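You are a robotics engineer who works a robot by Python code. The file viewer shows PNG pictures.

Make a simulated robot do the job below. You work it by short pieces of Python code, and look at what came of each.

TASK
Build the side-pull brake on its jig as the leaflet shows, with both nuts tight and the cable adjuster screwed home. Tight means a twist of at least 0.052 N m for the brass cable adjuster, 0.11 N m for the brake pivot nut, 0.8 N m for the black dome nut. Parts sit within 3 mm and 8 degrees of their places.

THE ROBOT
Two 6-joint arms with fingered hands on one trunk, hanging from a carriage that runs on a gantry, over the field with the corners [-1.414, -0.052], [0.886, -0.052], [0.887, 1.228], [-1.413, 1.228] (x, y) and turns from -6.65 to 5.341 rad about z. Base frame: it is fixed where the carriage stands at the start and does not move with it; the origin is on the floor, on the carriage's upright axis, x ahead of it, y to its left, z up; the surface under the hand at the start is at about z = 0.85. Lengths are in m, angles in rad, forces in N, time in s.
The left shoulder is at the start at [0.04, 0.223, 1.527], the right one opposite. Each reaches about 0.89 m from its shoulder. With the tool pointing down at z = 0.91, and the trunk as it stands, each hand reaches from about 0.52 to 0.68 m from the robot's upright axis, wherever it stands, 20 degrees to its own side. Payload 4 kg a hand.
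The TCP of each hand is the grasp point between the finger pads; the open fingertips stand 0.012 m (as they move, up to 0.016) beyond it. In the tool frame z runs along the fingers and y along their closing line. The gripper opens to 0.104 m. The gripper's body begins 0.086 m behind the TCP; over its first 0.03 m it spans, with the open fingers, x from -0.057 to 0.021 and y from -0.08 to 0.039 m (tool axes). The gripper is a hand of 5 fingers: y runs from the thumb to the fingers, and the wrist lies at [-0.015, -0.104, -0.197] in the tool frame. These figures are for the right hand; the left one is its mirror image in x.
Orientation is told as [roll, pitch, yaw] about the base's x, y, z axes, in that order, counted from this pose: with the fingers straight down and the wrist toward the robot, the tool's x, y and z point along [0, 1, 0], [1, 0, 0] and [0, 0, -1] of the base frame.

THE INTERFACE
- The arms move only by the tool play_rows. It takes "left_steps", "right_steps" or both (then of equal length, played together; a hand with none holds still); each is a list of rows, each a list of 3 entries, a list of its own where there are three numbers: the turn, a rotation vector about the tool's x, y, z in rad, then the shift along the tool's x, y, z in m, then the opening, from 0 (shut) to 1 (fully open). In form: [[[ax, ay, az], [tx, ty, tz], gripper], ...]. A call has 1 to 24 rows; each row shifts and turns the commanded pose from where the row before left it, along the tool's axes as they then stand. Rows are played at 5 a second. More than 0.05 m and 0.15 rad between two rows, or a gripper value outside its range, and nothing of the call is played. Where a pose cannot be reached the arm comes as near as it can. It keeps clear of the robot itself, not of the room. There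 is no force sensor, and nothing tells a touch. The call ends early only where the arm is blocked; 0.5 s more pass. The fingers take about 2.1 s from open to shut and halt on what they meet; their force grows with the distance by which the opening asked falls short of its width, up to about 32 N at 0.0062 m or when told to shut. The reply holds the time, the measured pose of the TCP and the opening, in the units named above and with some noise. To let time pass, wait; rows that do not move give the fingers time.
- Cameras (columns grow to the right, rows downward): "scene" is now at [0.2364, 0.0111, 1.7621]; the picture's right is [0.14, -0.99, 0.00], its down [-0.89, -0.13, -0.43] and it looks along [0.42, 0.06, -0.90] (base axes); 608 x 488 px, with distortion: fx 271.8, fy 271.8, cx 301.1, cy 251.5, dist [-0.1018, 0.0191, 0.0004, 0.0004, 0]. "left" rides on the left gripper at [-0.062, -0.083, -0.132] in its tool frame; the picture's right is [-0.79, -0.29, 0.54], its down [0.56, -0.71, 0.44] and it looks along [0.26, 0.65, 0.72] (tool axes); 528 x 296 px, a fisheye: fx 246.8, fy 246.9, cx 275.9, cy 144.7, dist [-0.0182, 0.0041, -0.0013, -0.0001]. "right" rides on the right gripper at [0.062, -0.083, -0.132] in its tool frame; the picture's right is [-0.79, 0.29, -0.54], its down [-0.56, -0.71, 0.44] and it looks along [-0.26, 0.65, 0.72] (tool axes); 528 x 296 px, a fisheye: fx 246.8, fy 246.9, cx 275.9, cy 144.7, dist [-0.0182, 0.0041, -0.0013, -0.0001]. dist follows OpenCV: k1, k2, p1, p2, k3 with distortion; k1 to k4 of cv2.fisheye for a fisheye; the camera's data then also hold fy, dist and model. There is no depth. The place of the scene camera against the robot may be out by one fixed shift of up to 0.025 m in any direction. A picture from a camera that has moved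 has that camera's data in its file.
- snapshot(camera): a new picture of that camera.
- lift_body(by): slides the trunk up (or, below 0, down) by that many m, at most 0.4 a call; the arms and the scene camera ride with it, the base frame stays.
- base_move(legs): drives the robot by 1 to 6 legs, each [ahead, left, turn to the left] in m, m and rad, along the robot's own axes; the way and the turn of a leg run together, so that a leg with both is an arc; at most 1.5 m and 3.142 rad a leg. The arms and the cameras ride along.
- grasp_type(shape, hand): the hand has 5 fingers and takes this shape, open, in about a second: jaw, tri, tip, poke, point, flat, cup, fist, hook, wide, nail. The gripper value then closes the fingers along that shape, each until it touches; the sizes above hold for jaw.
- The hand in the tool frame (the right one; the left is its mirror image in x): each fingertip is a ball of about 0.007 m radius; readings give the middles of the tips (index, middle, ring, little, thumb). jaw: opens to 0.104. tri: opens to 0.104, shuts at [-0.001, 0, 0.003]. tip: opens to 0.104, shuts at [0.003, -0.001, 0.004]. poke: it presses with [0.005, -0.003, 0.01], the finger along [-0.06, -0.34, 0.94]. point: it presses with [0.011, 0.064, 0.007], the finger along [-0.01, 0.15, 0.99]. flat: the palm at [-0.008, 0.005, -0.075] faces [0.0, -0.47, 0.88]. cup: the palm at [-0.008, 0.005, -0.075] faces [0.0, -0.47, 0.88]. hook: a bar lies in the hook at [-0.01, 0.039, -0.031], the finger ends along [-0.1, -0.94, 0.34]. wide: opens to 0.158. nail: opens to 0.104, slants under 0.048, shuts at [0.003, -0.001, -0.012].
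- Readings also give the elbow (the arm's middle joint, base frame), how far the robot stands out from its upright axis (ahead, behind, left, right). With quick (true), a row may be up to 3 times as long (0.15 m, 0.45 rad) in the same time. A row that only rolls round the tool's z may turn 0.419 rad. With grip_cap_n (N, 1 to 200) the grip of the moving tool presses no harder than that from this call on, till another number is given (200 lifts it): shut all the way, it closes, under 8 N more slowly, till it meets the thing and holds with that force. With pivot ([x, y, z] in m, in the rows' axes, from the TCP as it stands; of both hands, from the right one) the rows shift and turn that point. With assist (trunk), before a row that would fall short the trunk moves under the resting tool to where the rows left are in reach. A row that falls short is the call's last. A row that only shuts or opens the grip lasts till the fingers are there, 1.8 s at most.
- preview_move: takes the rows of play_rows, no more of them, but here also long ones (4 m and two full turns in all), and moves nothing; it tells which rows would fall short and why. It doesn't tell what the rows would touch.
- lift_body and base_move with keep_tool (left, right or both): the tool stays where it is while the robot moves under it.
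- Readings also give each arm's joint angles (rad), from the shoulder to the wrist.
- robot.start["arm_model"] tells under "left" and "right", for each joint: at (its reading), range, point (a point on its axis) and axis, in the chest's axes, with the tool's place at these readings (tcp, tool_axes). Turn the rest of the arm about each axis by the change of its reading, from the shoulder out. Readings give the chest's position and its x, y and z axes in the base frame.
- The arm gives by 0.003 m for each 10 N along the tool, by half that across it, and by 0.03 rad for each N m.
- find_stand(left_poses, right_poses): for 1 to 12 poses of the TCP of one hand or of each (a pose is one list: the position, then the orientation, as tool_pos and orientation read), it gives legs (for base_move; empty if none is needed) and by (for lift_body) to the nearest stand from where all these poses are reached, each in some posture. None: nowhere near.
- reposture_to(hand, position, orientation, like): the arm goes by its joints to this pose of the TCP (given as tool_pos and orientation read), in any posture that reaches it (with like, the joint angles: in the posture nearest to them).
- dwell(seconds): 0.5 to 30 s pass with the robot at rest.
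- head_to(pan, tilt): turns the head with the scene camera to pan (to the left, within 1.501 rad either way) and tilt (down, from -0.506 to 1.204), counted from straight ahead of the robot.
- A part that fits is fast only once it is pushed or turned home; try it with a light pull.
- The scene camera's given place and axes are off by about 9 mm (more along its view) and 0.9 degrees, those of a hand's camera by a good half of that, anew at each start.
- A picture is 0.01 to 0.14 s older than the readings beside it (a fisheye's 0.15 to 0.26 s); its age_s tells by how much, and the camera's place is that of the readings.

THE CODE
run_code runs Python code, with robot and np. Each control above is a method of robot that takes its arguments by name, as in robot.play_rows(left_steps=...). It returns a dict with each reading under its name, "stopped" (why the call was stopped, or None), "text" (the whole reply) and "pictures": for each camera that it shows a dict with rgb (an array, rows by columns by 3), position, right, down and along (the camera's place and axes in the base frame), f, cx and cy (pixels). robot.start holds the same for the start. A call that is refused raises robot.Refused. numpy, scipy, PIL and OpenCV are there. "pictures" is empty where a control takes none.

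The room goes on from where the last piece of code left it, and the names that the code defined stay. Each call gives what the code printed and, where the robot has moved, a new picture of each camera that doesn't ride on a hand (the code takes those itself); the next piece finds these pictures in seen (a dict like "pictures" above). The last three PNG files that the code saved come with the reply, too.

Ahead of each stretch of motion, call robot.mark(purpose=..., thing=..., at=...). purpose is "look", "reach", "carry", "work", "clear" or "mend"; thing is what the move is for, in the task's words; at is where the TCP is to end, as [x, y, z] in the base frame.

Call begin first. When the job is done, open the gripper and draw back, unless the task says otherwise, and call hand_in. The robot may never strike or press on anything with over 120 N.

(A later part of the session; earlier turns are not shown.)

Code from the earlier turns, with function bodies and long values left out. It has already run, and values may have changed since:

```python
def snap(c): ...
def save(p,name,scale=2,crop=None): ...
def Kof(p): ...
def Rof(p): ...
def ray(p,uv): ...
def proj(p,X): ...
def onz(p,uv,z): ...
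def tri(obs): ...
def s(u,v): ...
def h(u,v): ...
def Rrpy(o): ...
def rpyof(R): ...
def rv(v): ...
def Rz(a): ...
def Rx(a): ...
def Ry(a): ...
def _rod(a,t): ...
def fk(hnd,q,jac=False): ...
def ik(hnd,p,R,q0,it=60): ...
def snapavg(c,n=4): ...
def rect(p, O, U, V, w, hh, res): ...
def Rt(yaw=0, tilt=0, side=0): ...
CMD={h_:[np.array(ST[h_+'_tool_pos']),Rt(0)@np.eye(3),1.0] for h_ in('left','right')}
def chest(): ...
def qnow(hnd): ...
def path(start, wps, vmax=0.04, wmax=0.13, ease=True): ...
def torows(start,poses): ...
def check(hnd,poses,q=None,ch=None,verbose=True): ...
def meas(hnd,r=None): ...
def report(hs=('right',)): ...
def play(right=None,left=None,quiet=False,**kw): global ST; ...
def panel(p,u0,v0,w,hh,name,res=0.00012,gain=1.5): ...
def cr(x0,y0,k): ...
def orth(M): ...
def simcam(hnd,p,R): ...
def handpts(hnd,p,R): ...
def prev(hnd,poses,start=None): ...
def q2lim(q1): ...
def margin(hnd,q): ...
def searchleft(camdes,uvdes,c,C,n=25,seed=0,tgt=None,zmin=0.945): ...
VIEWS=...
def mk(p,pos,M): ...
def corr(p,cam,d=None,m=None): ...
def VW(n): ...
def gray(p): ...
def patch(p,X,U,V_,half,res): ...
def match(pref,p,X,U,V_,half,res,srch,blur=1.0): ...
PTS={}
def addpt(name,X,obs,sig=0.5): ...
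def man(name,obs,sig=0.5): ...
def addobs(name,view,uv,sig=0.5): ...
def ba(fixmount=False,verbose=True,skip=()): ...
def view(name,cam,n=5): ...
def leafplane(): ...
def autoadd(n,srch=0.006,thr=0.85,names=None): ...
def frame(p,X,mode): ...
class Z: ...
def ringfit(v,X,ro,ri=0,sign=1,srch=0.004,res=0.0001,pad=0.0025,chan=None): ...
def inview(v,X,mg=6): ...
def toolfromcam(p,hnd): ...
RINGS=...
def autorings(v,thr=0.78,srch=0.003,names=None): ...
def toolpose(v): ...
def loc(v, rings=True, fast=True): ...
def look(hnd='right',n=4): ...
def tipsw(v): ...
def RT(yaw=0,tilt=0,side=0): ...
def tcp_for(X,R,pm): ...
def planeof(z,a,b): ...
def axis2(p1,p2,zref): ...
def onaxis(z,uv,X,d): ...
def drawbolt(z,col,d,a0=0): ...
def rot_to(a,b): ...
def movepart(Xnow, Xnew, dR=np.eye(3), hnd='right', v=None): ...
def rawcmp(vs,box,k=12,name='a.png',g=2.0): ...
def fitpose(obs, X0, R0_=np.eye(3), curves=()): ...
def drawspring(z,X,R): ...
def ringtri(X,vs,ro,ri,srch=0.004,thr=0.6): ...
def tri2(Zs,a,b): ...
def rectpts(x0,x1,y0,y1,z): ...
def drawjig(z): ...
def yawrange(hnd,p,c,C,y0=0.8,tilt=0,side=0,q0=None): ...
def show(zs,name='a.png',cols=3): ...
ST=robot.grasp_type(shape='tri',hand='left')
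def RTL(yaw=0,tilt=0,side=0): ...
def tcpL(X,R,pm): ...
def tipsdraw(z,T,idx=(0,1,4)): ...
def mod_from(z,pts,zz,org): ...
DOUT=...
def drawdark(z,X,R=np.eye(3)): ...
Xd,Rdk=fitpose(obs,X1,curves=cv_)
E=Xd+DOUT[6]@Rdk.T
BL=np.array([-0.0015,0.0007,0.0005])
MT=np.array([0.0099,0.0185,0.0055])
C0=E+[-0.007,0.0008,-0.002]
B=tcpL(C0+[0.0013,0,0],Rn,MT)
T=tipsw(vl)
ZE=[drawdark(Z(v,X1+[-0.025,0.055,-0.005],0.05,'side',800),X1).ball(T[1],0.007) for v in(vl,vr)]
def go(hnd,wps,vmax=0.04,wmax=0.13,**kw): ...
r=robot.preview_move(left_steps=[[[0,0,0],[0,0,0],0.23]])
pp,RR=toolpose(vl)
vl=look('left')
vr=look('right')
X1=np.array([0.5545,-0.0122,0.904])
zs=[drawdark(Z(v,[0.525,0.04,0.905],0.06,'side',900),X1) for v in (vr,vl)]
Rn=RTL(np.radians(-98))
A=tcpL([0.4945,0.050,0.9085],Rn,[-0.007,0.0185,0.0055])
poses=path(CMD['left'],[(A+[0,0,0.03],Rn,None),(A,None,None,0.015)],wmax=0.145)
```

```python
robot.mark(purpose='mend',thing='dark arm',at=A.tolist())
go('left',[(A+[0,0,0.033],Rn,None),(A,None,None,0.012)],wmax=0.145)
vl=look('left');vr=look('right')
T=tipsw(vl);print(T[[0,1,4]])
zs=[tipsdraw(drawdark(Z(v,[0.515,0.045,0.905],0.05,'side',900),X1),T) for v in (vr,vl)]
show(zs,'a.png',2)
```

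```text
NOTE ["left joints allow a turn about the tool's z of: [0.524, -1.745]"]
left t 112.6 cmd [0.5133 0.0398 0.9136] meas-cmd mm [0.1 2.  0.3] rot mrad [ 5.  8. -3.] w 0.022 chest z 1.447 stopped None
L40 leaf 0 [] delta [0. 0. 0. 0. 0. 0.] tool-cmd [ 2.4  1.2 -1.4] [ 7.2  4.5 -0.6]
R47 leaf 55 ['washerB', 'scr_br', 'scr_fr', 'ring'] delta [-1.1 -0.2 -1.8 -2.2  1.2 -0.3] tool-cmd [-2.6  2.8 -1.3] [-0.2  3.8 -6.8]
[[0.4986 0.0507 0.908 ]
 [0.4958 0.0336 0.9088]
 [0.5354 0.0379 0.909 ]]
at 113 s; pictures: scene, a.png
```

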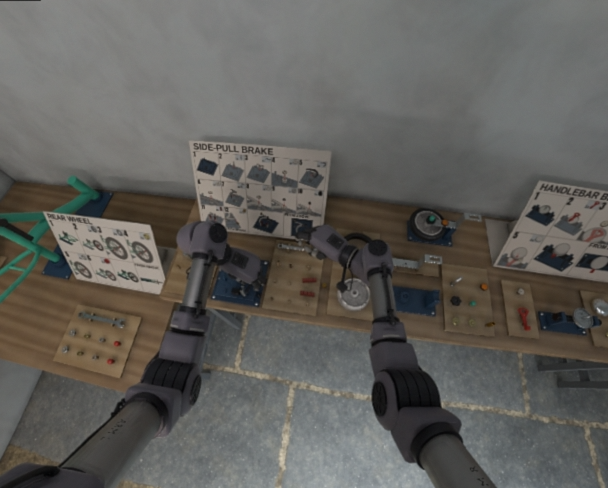

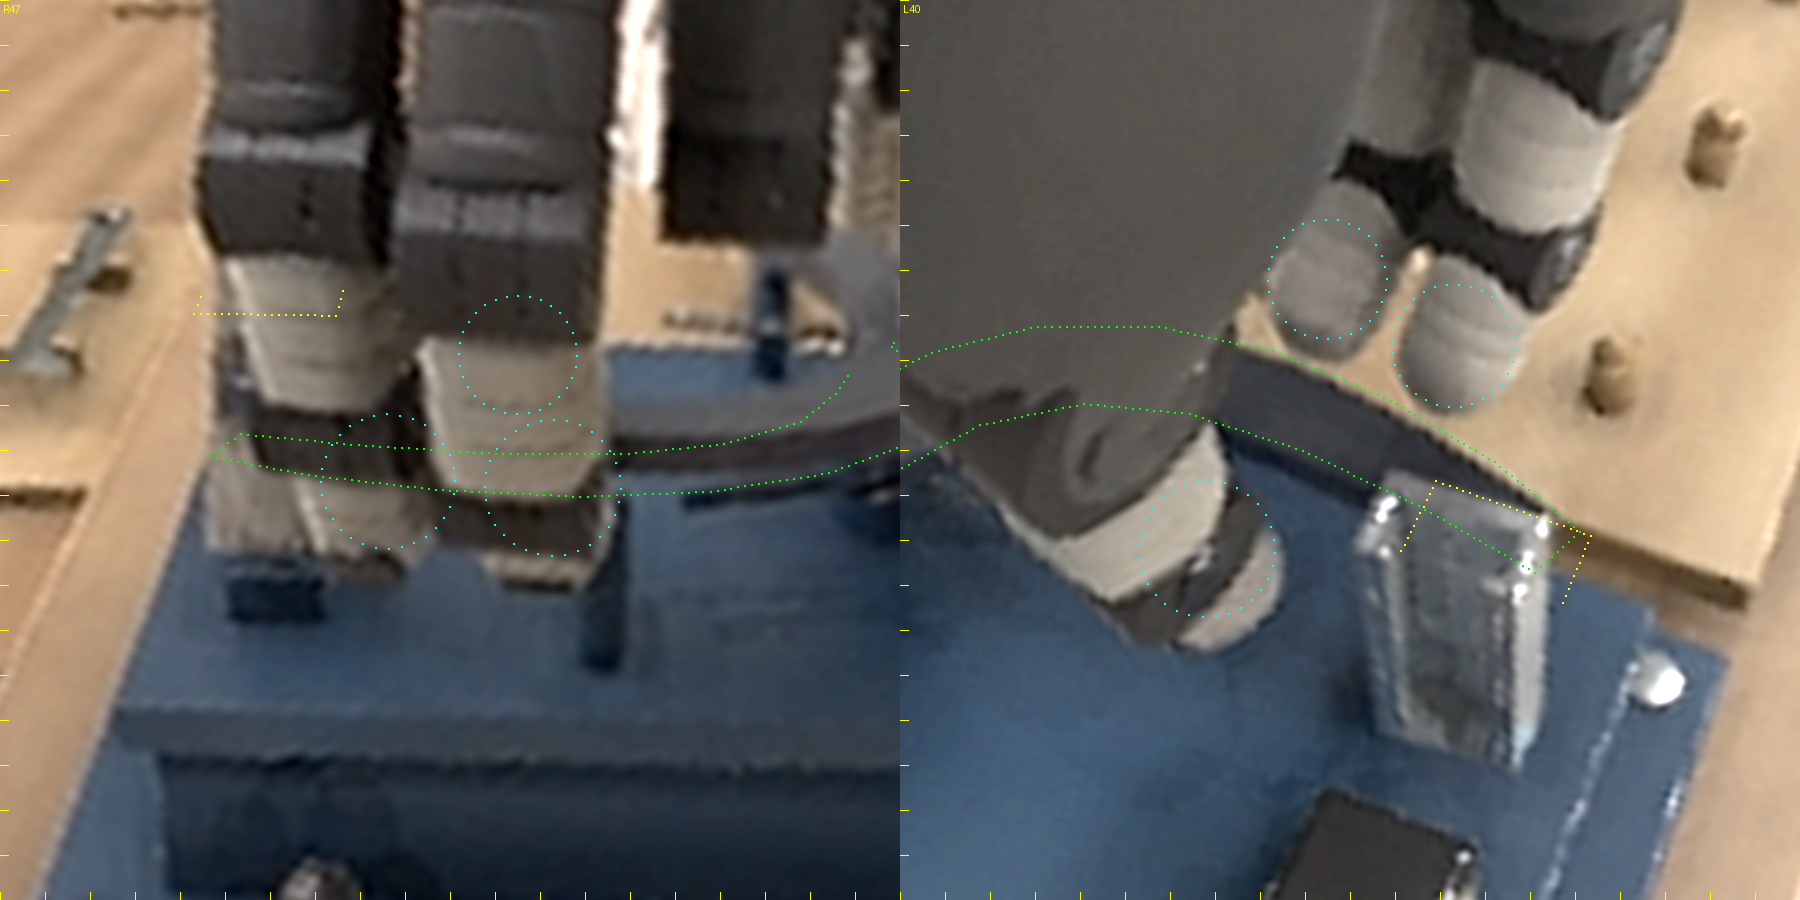

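```python
B=A+[0.005,0,0]
robot.mark(purpose='mend',thing='dark arm',at=B.tolist())
go('left',[(B,None,None,0.0017)])
vl=look('left');vr=look('right')
T=tipsw(vl);print(T[[0,1,4]])
zs=[drawdark(Z(v,[0.515,0.045,0.905],0.05,'side',900),X1) for v in (vr,vl)]
show(zs,'a.png',2)
```

```text
NOTE ["left joints allow a turn about the tool's z of: [0.524, -1.745]"]
left t 113.5 cmd [0.5183 0.0398 0.9136] meas-cmd mm [-0.1  1.3  0.1] rot mrad [ 4.  6. -1.] w 0.022 chest z 1.447 stopped None
L41 leaf 0 [] delta [0. 0. 0. 0. 0. 0.] tool-cmd [ 1.7  2.4 -2.1] [6.  3.2 1. ]
R48 leaf 54 ['washerB', 'scr_br', 'scr_fr', 'ring'] delta [-1.  -0.5 -1.3 -2.1  1.3 -0.3] tool-cmd [-2.6  2.8 -1.3] [-0.1  3.6 -6.3]
[[0.5029 0.0519 0.9073]
 [0.5    0.0347 0.9081]
 [0.5396 0.0391 0.9084]]
at 114 s; pictures: scene, a.png
```

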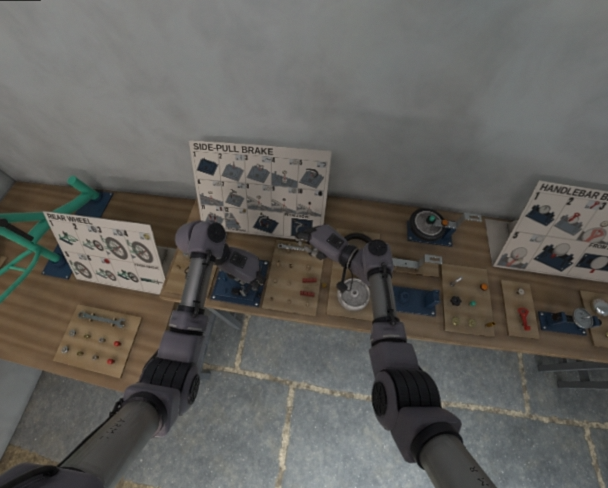

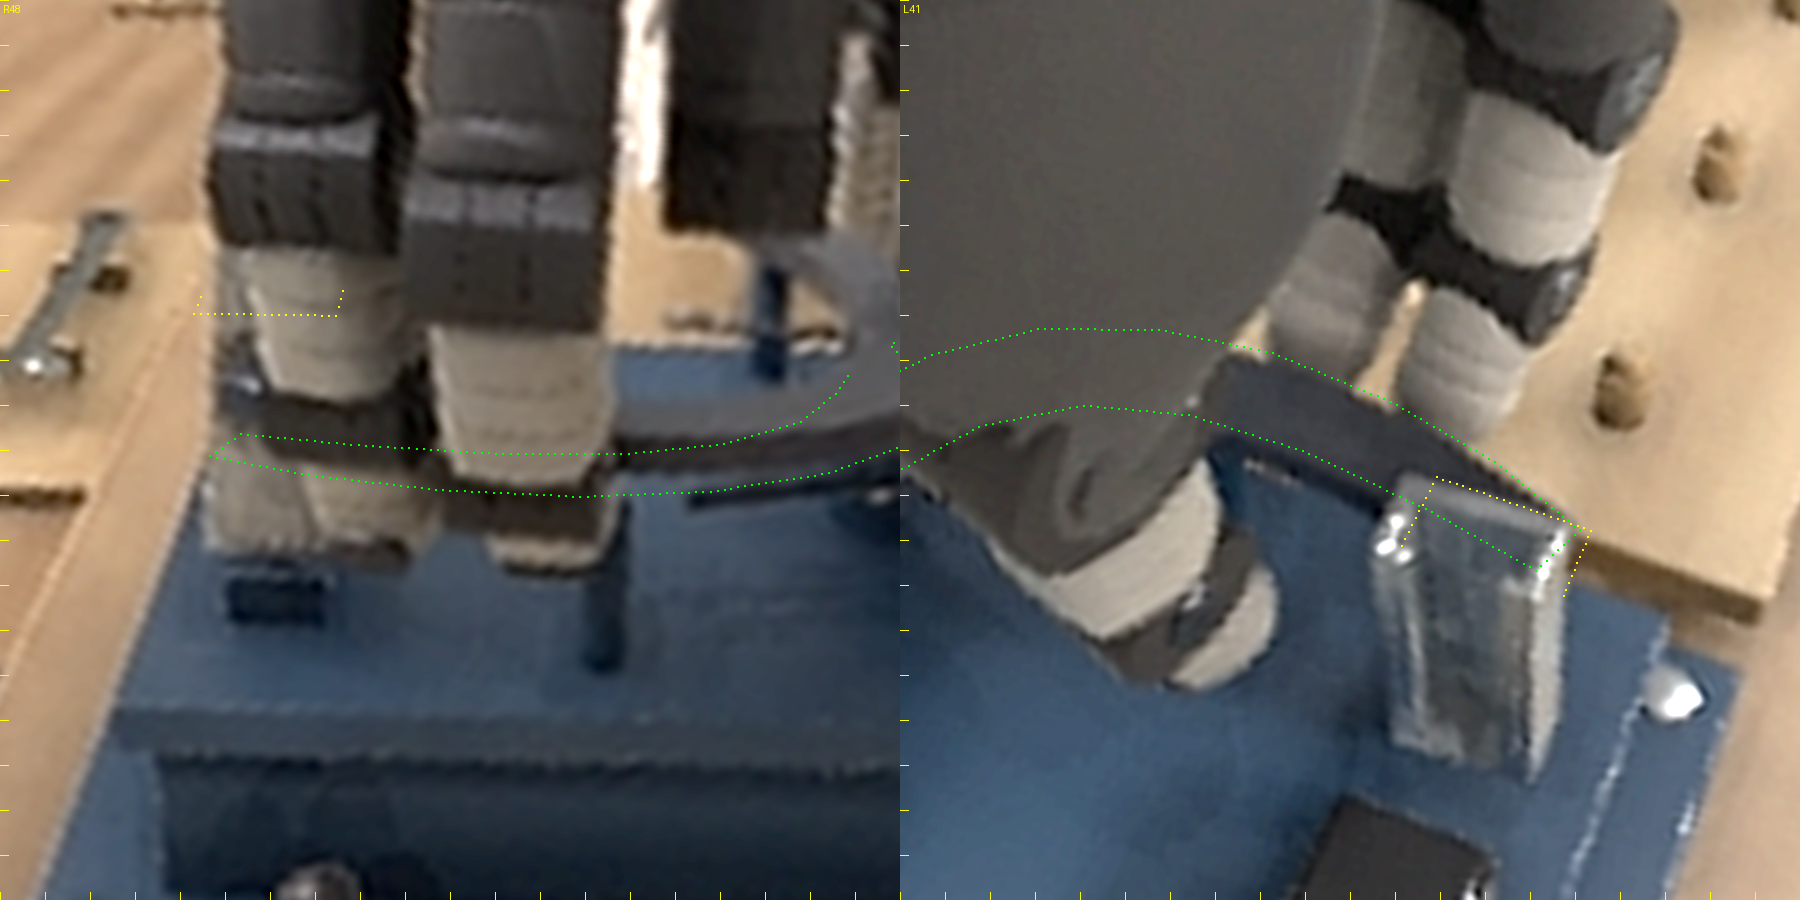

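```python
B=A+[0.007,0,0]
go('left',[(B,None,None,0.001)])
vl=look('left');vr=look('right')
zs=[drawdark(Z(v,[0.515,0.045,0.905],0.05,'side',900),X1) for v in (vr,vl)]
show(zs,'a.png',2)
```

```text
NOTE ["left joints allow a turn about the tool's z of: [0.524, -1.745]"]
left t 114.2 cmd [0.5203 0.0398 0.9136] meas-cmd mm [ 1.   2.6 -0.6] rot mrad [ 4.  6. -1.] w 0.022 chest z 1.447 stopped None
L42 leaf 2 [] delta [-0.5  0.8 -0.6 -0.3 -0.   0.3] tool-cmd [ 1.   2.7 -1.2] [ 5.3  4.8 -0.8]
R49 leaf 54 ['washerB', 'scr_br', 'scr_fr'] delta [-1.1 -0.2 -1.4 -2.1  1.  -0.1] tool-cmd [-2.6  2.7 -1.1] [-0.1  3.8 -6.3]
at 114 s; pictures: scene, a.png
```

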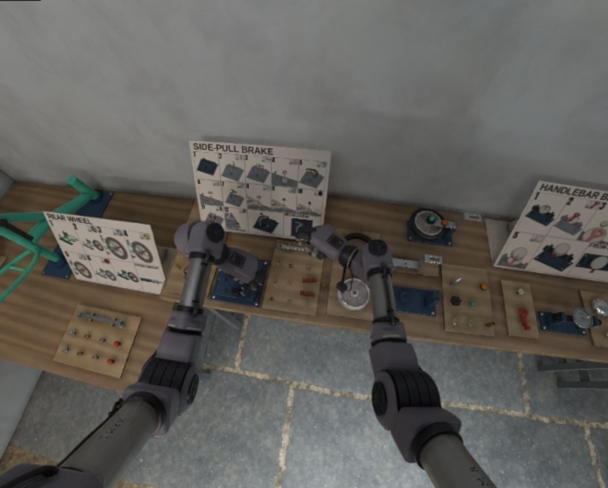

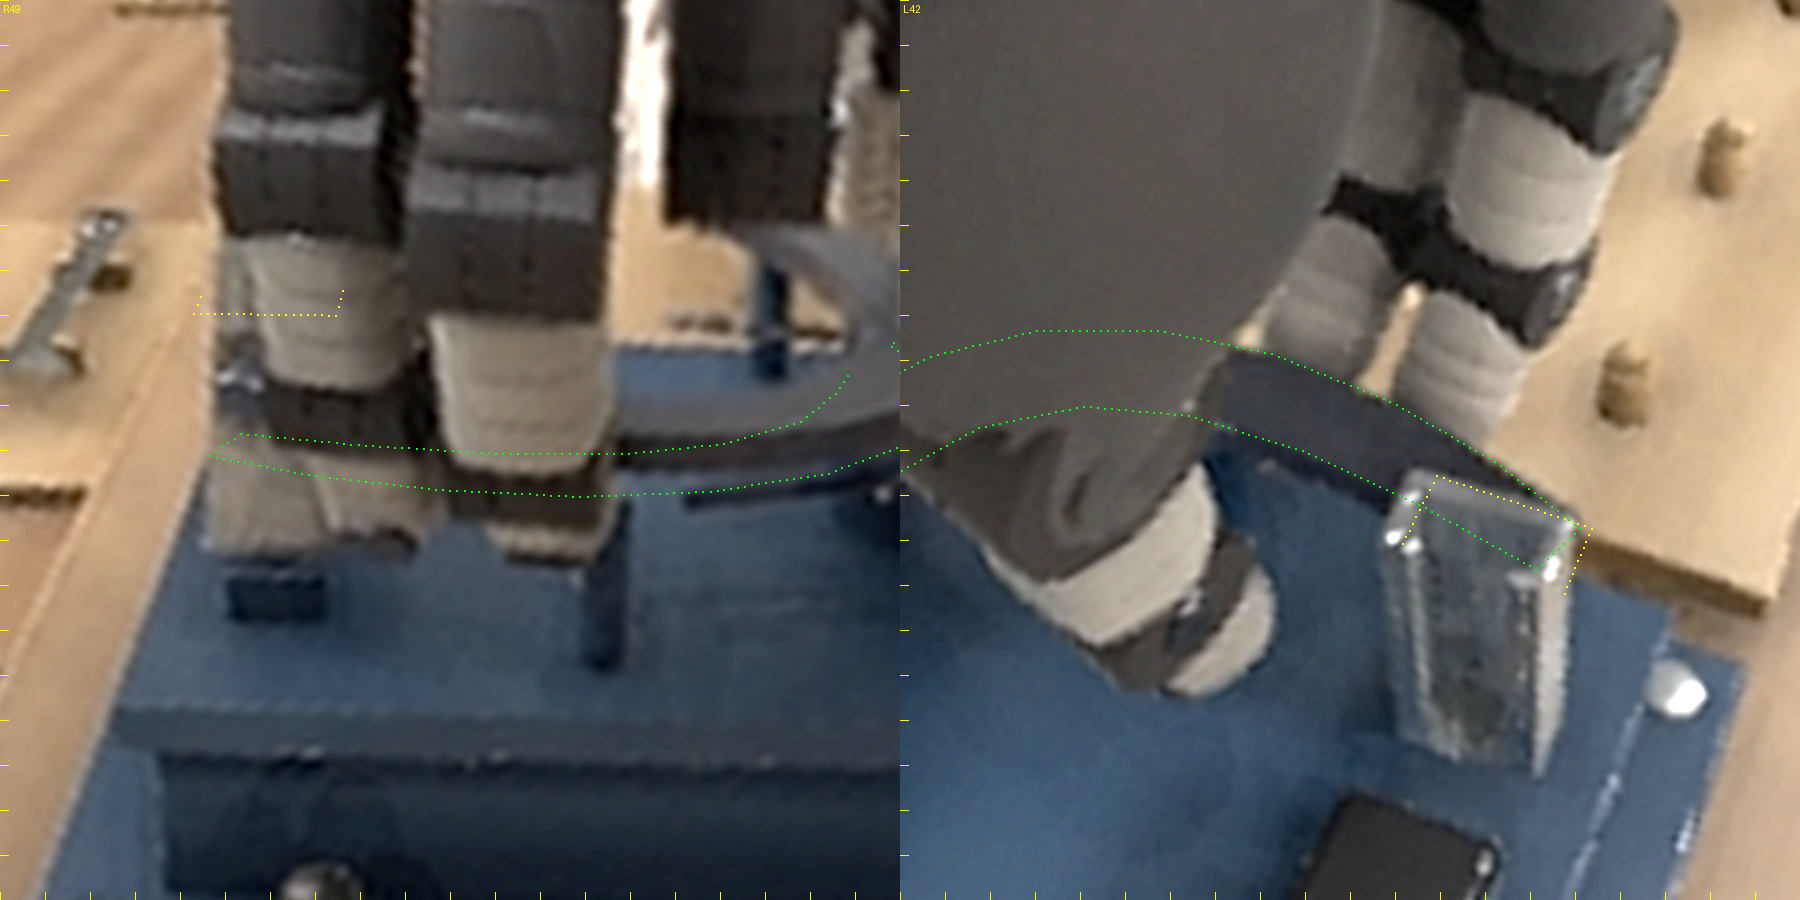

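```python
zl=zs[1];T=tipsw(vl);print(T[[0,1,4]])
for zz in (0.908,0.910,0.912):
    print(zz,onz(zl.p,[zl.uv(u-900,v) for u,v in [(1240,347),(1310,367),(1390,402),(1450,430),(1495,458)]],zz).round(4).tolist())
# screw as landmark
print(PTS['scr_fr'], onz(zl.p,zl.uv(1676-900,689),PTS['scr_fr'][2]))
zs2=[Z(v,[0.525,0.065,0.9],0.03,'side',650) for v in ('L40','L41','L42')]+[Z(v,[0.525,0.065,0.9],0.03,'side',650) for v in ('R47','R48','R49')]
show(zs2,'a.png',3)
```

```text
[[0.5042 0.0522 0.9081]
 [0.5013 0.035  0.909 ]
 [0.5409 0.0394 0.9092]]
0.908 [[0.5084, 0.0284, 0.908], [0.508, 0.037, 0.908], [0.5092, 0.0473, 0.908], [0.5102, 0.0549, 0.908], [0.5119, 0.0608, 0.908]]
0.91 [[0.51, 0.0293, 0.91], [0.5096, 0.0378, 0.91], [0.5107, 0.0479, 0.91], [0.5118, 0.0554, 0.91], [0.5135, 0.0612, 0.91]]
0.912 [[0.5115, 0.0302, 0.912], [0.5111, 0.0385, 0.912], [0.5123, 0.0485, 0.912], [0.5133, 0.0559, 0.912], [0.515, 0.0616, 0.912]]
[0.4933 0.0847 0.8549] [0.499  0.0861 0.8549]
at 114 s; pictures: a.png
```

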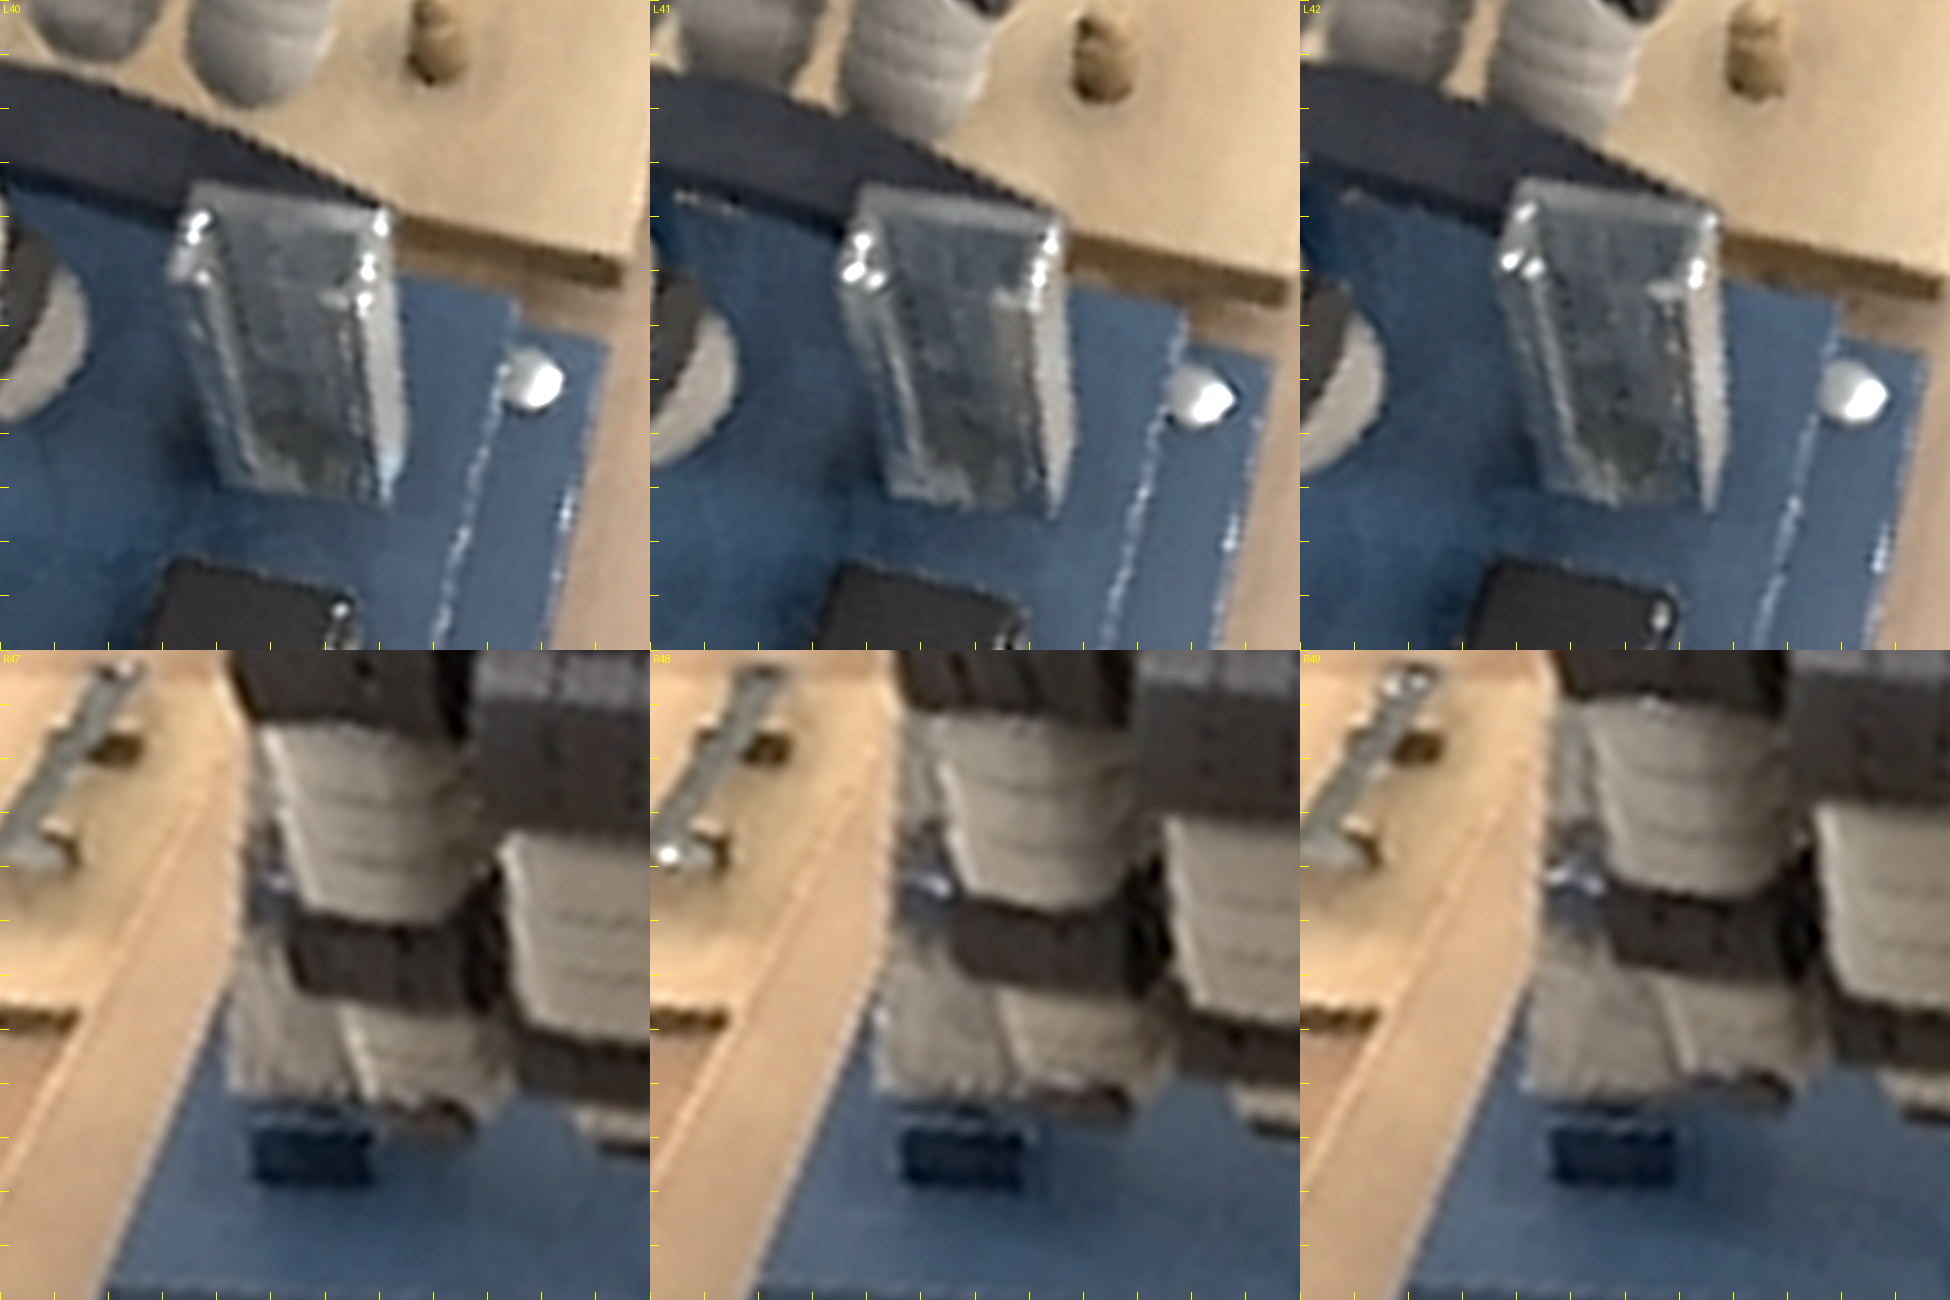

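```python
B=A+[0.0087,0,0]
go('left',[(B,None,None,0.001)])
vl=look('left');vr=look('right')
zs2=[Z(v,[0.525,0.065,0.9],0.03,'side',650) for v in ('L42',vl,'R49',vr)]
show(zs2,'a.png',2)
```

```text
NOTE ["left joints allow a turn about the tool's z of: [0.524, -1.92]"]
left t 114.8 cmd [0.522  0.0398 0.9136] meas-cmd mm [-0.5  1.4  0.3] rot mrad [ 4.  6. -1.] w 0.022 chest z 1.447 stopped None
L43 leaf 1 [] delta [ 0.   0.3 -0.5 -0.2  0.1  0.1] tool-cmd [ 1.4  2.8 -0.1] [ 5.5  5.  -0.1]
R50 leaf 54 ['washerB', 'scr_br', 'scr_fr'] delta [-1.2 -0.2 -1.3 -2.   1.  -0.2] tool-cmd [-2.6  2.6 -1.2] [-0.2  3.9 -6.3]
at 115 s; pictures: scene, a.png
```

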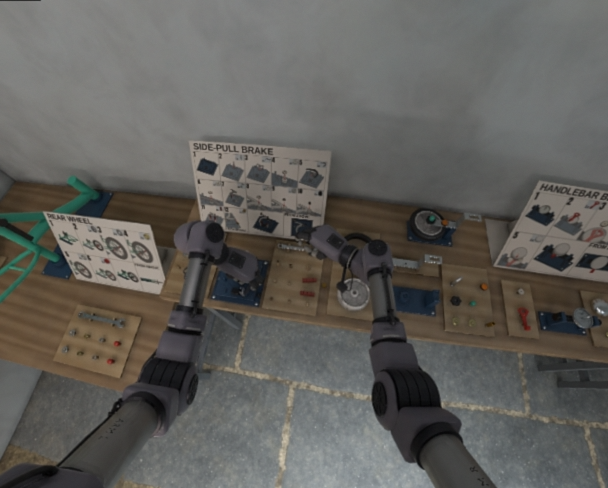

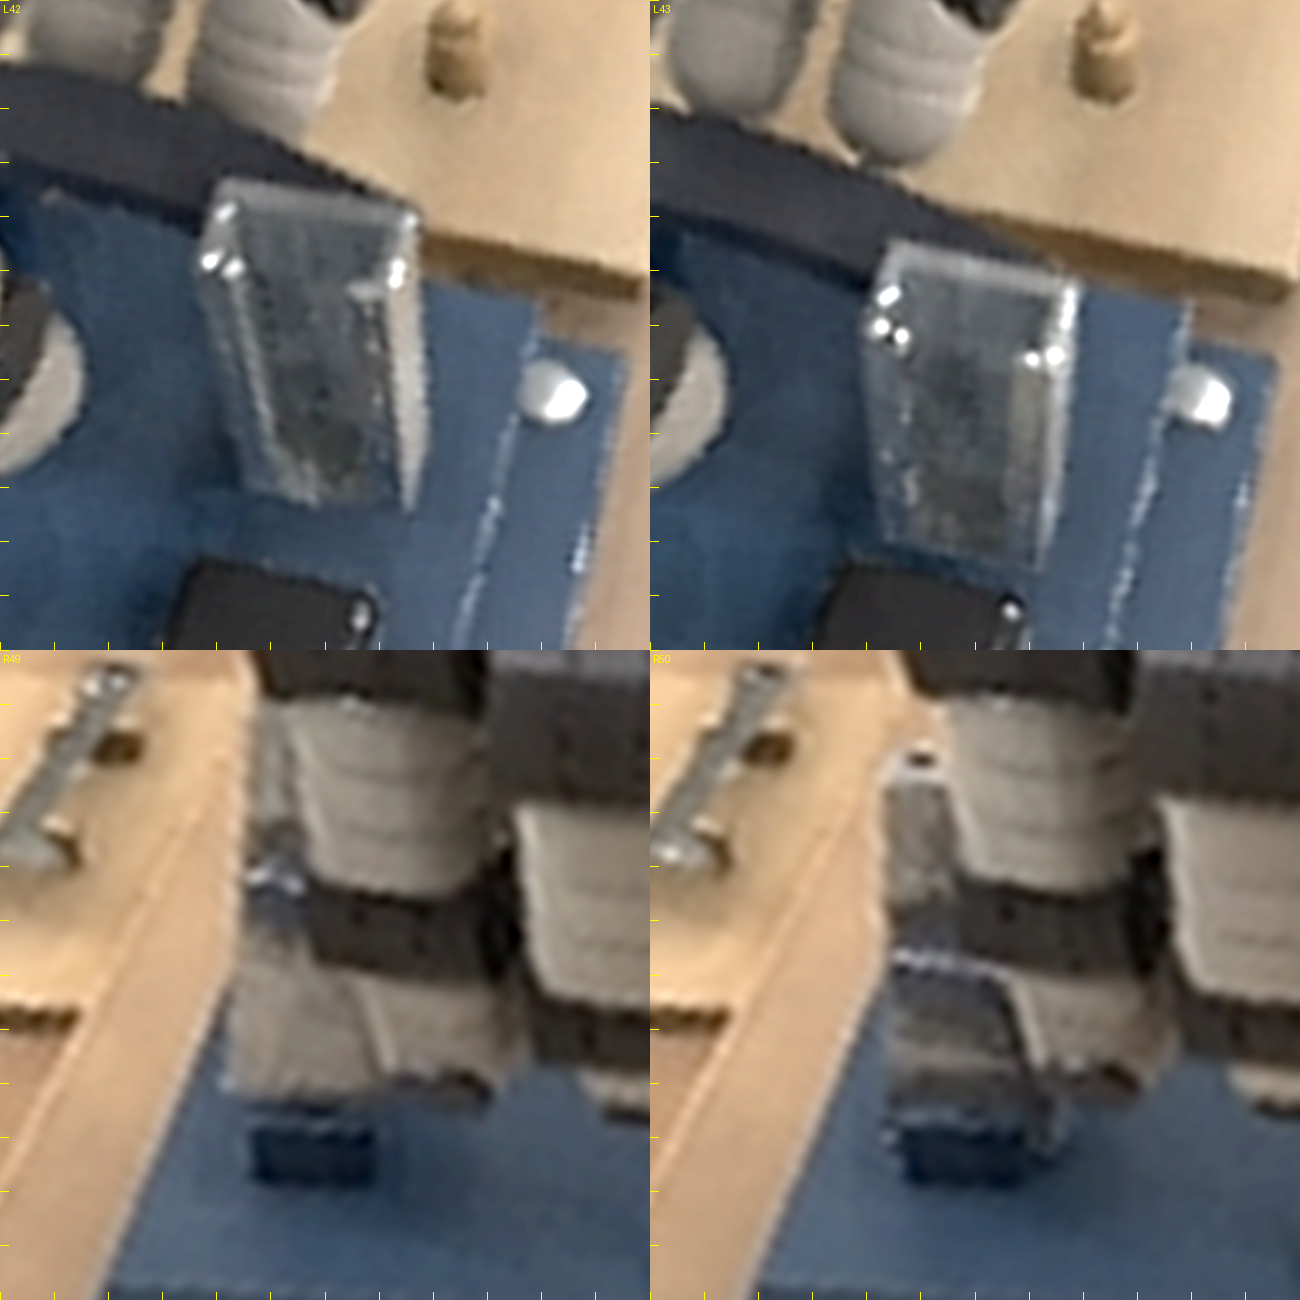

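```python
WB=PTS['washerB'].copy();print(WB)
Rw=RTL(np.radians(-90));NWL=np.array([-0.0037,-0.0018,-0.003])
GW=tcpL([WB[0],WB[1],0.8467],Rw,NWL);print(GW)
p0=CMD['left'][0]
up=np.array([p0[0]-0.002,p0[1],0.955]);mid=np.array([0.56,-0.06,0.96])
poses=path(CMD['left'],[(up,None,None,0.021),(mid,Rw,None),(GW+[0,0,0.06],None,None),(GW,None,None)])
print(prev('left',poses));check('left',poses)
robot.mark(purpose='clear',thing='dark arm',at=mid.tolist())
go('left',[(up,None,None,0.021),(mid,Rw,None)])
vl=look('left');vr=look('right')
zs=[drawdark(Z(v,[0.535,0.03,0.905],0.06,'side',900),X1) for v in (vr,vl)]
show(zs,'a.png',2);save(VIEWS[vl][1],'b.png',2)
```

```text
[ 0.5678 -0.0828  0.8486]
[ 0.5675 -0.0872  0.8432]
left hand would fall short: row 7, 8, 9 (row 7: the arm is stretched; short by 0.015 m and 0.0 rad; the last pose is in reach with the trunk moved by -0.2 m; with assist the robot looks for a place from which the rows are in reach)
check left n 9 err 0.0492 margin 0.08 jump 0.60 q [ 0.95  0.14  0.12  0.73 -1.28 -2.01]
NOTE ["left joints allow a turn about the tool's z of: [0.524, -4.014]"]
left t 116.3 cmd [ 0.56 -0.06  0.96] meas-cmd mm [0.8 0.6 0.7] rot mrad [9. 1. 1.] w 0.022 chest z 1.447 stopped None
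L44 leaf 5 ['washerB'] delta [-3.4  4.3 -1.9 -2.  -0.8  1.5] tool-cmd [-0.8  0.8  1.8] [5.4 4.2 0.6]
R51 leaf 53 ['washerB', 'scr_br', 'scr_fr'] delta [-2.7 -0.8 -2.7 -1.6  0.1  0.2] tool-cmd [-2.3  1.8 -0.7] [-1.8  3.5 -7.9]
at 116 s; pictures: scene, a.png, b.png
```

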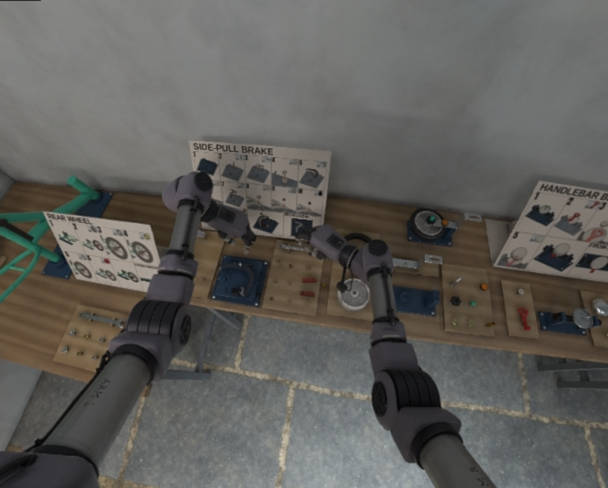

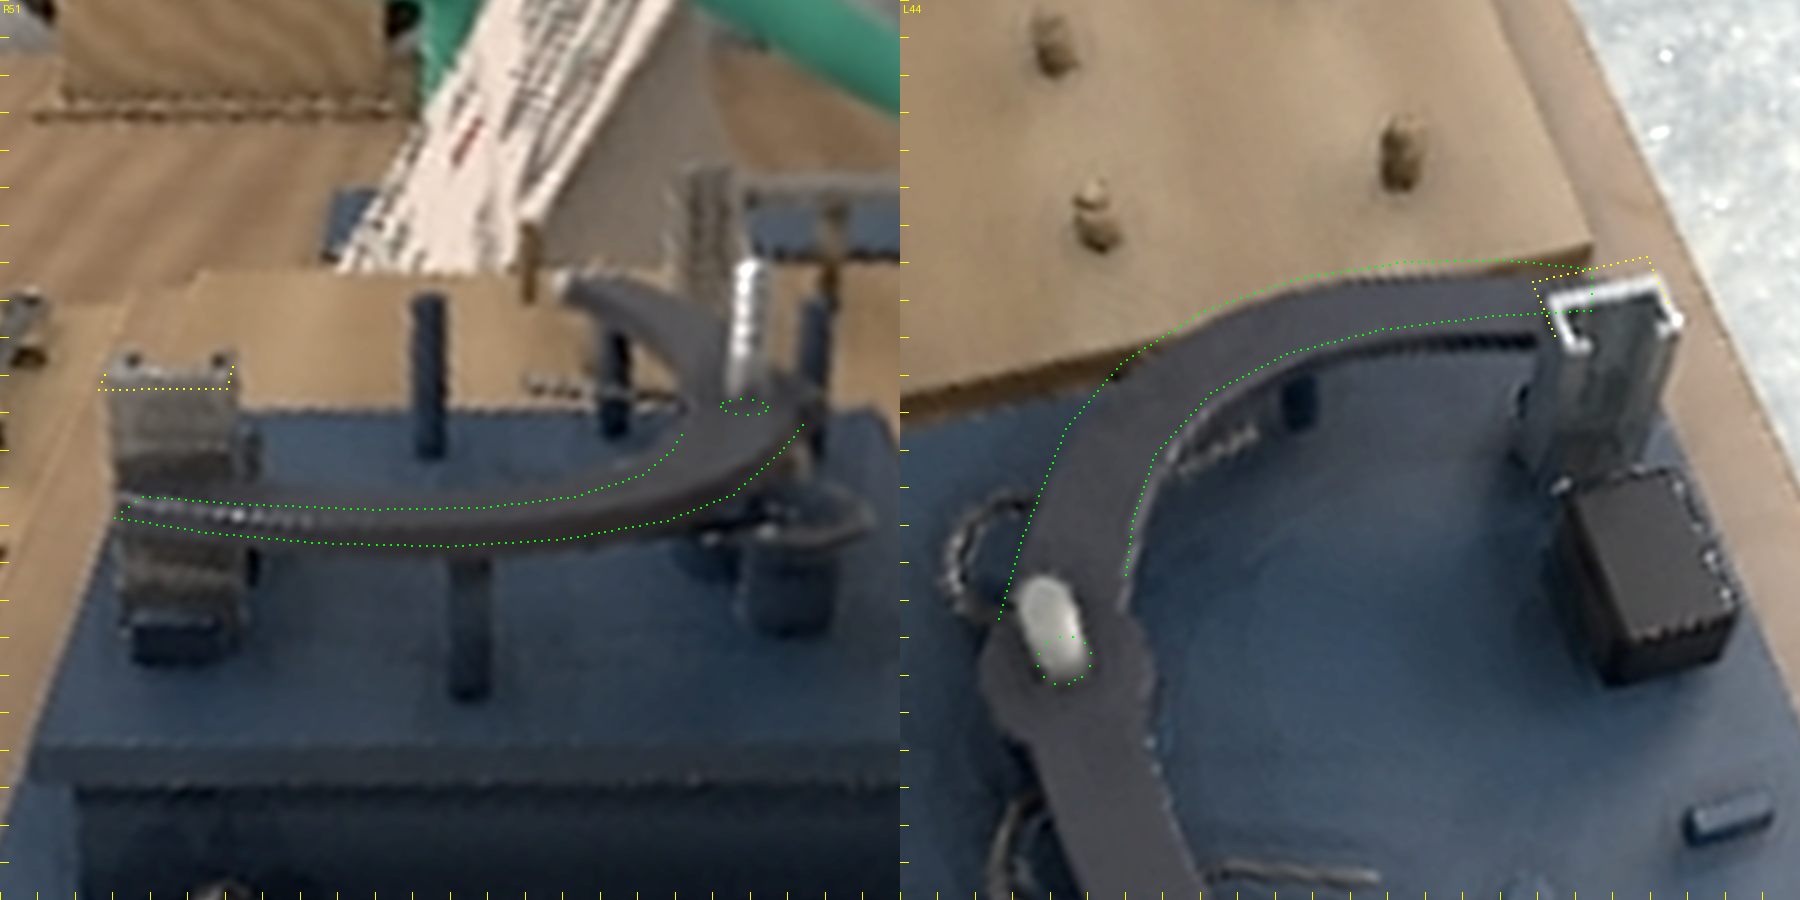

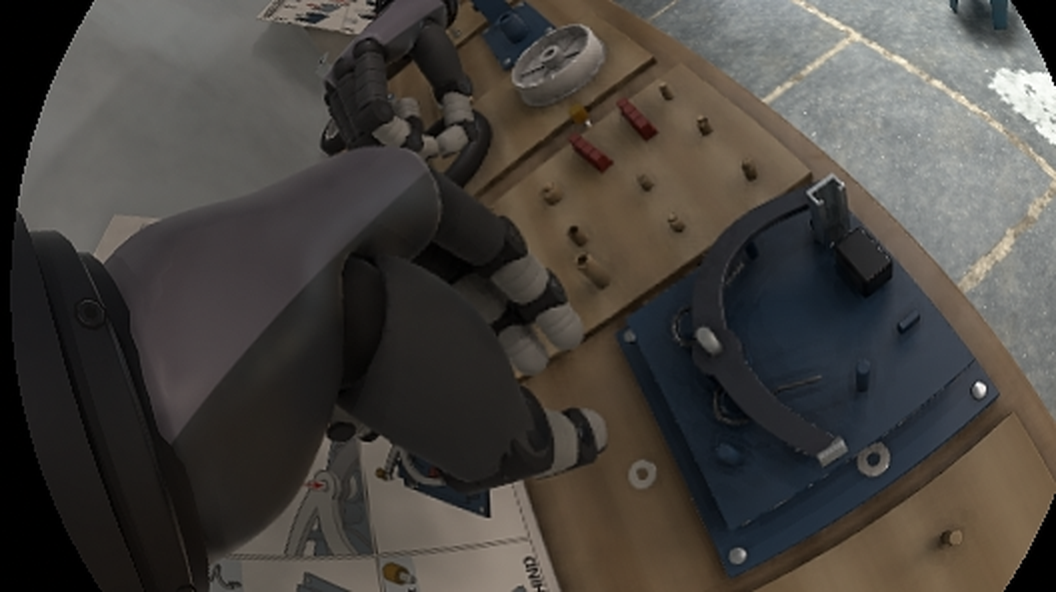

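```python
zs=[drawdark(Z(vr,[0.5545,-0.0122,0.903],0.022,'side',650),X1),drawdark(Z(vr,[0.525,0.06,0.90],0.028,'side',650),X1),drawdark(Z(vr,[0.511,0.029,0.90],0.022,'side',650),X1),
    drawdark(Z(vl,[0.5545,-0.0122,0.903],0.022,'side',650),X1),drawdark(Z(vl,[0.525,0.06,0.90],0.028,'side',650),X1),Z(vl,[0.6,0.015,0.89],0.04,'side',650)]
zs[0].circ([0.5545,-0.0122,0.9246],0.003);zs[3].circ([0.5545,-0.0122,0.9246],0.003)
zs[0].circ([0.5545,-0.0122,0.900],0.008,(255,0,0));zs[0].circ([0.5545,-0.0122,0.904],0.011,(0,255,255));zs[3].circ([0.5545,-0.0122,0.904],0.011,(0,255,255))
show(zs,'a.png',3)
```

```text
at 116 s; pictures: a.png
```

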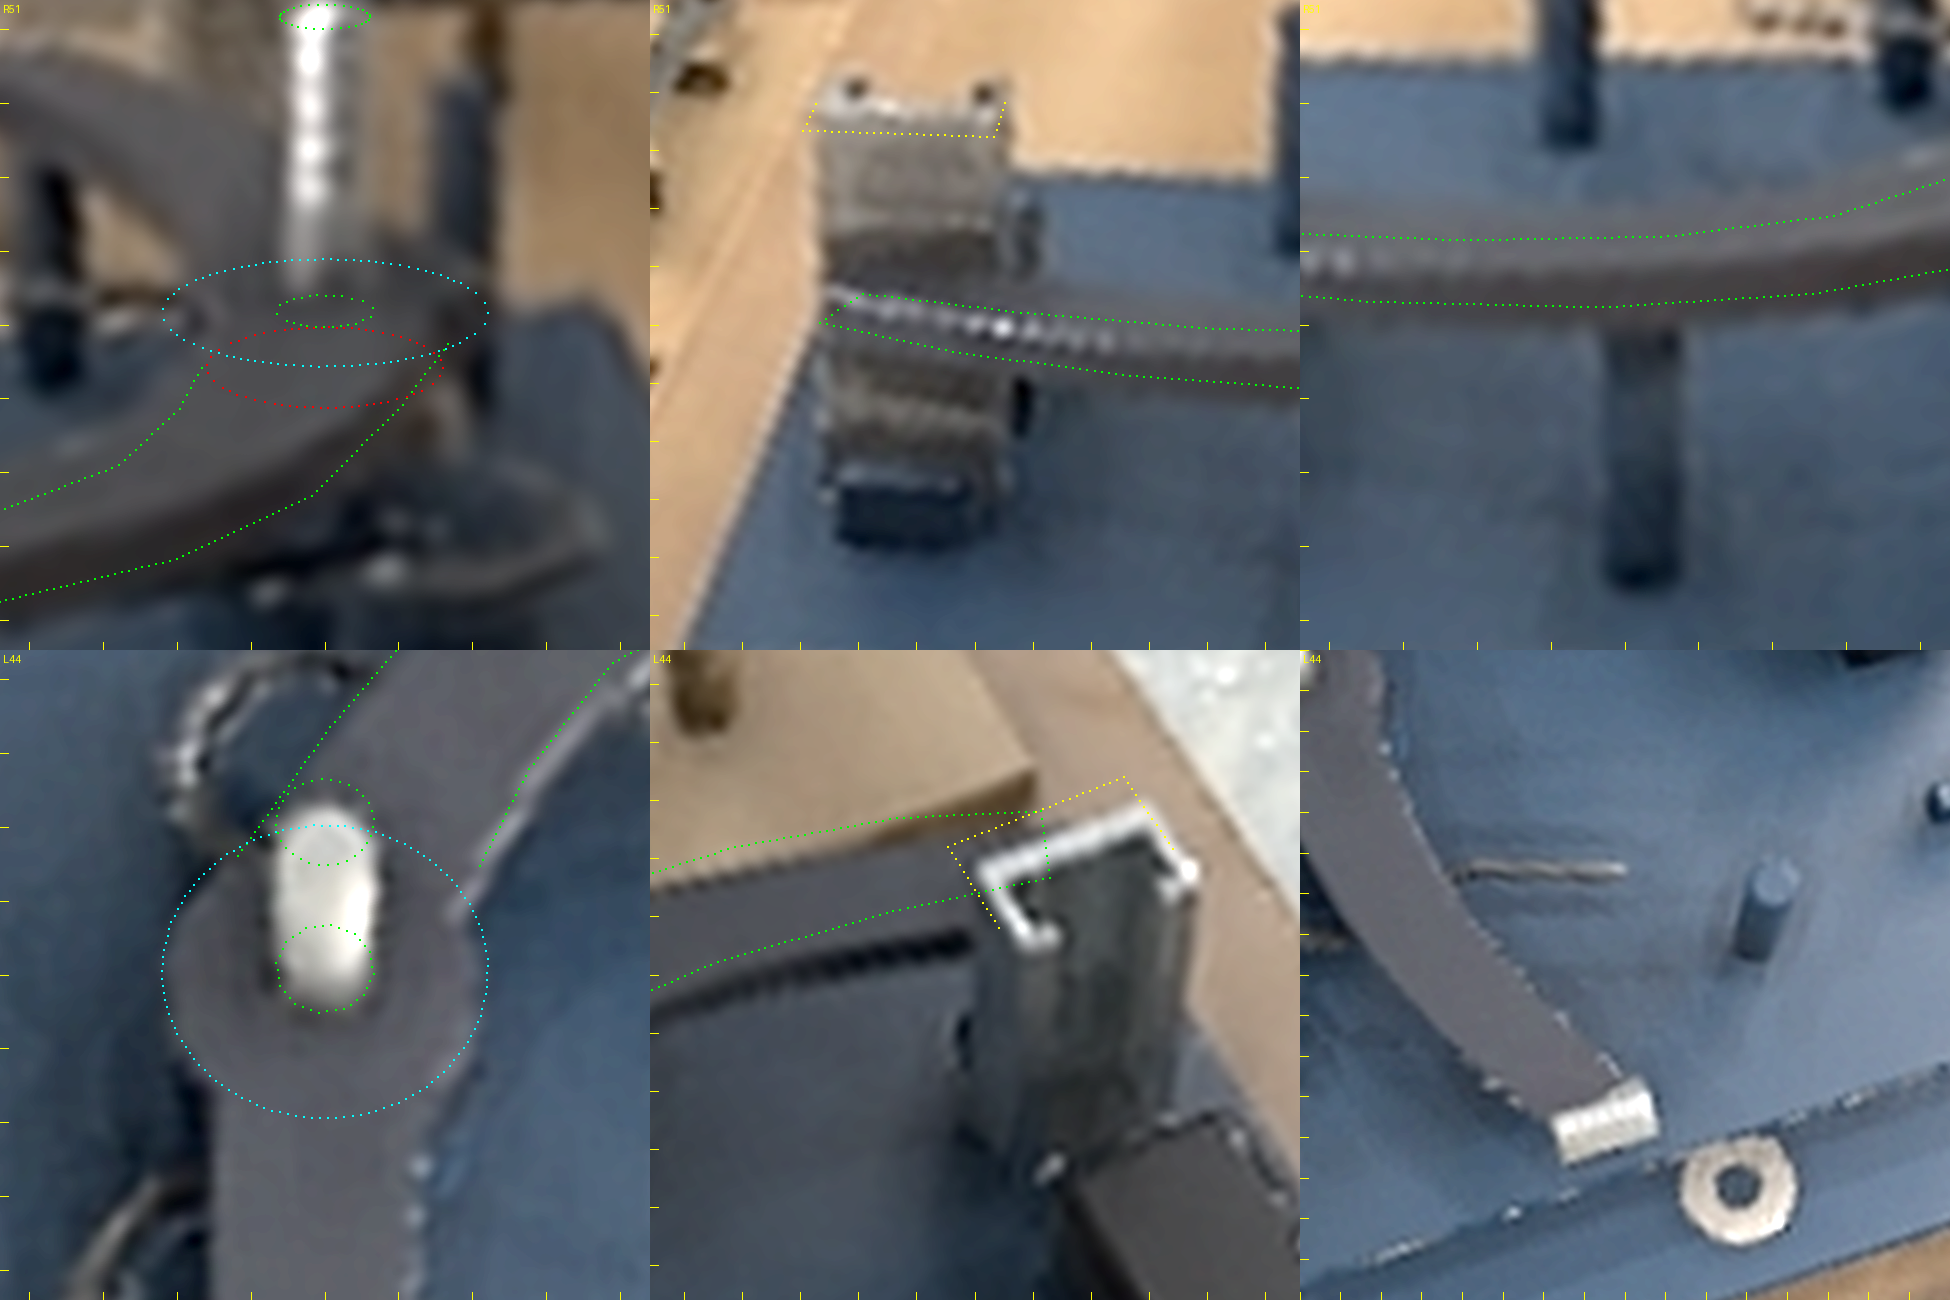

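```python
print({k:PTS[k].round(4) for k in PTS if not k.startswith('lf')})
zs=[Z(vl,PTS[k],0.012,'top',400).circ(PTS[k],RINGS[k][0]) for k in ('scr_bl','scr_br','scr_fl','washerB','washerL')]
show(zs,'a.png',5)
```

```text
{'hole': array([ 0.5551, -0.0124,  0.8898]), 'scr_bl': array([ 0.6309, -0.0533,  0.8543]), 'scr_br': array([ 0.4932, -0.0528,  0.855 ]), 'scr_fl': array([0.6307, 0.0844, 0.8552]), 'scr_fr': array([0.4933, 0.0847, 0.8549]), 'washerB': array([ 0.5678, -0.0828,  0.8486]), 'ring': array([ 0.4547, -0.1135,  0.872 ]), 'darkhole': array([ 0.7196, -0.0053,  0.8799]), 'silverhole': array([ 0.72  , -0.1094,  0.8867]), 'l1bot': array([ 0.7446, -0.1498,  0.8544]), 'bolt_top': array([ 0.4491, -0.0522,  0.9207]), 'washerL': array([0.6254, 0.0229, 0.8534]), 'rim': array([ 0.5548, -0.0121,  0.8914]), 'bolt_collar': array([ 0.4489, -0.0525,  0.8877]), 'spring_old': array([0.4293, 0.0134, 0.8617])}
at 116 s; pictures: a.png
```

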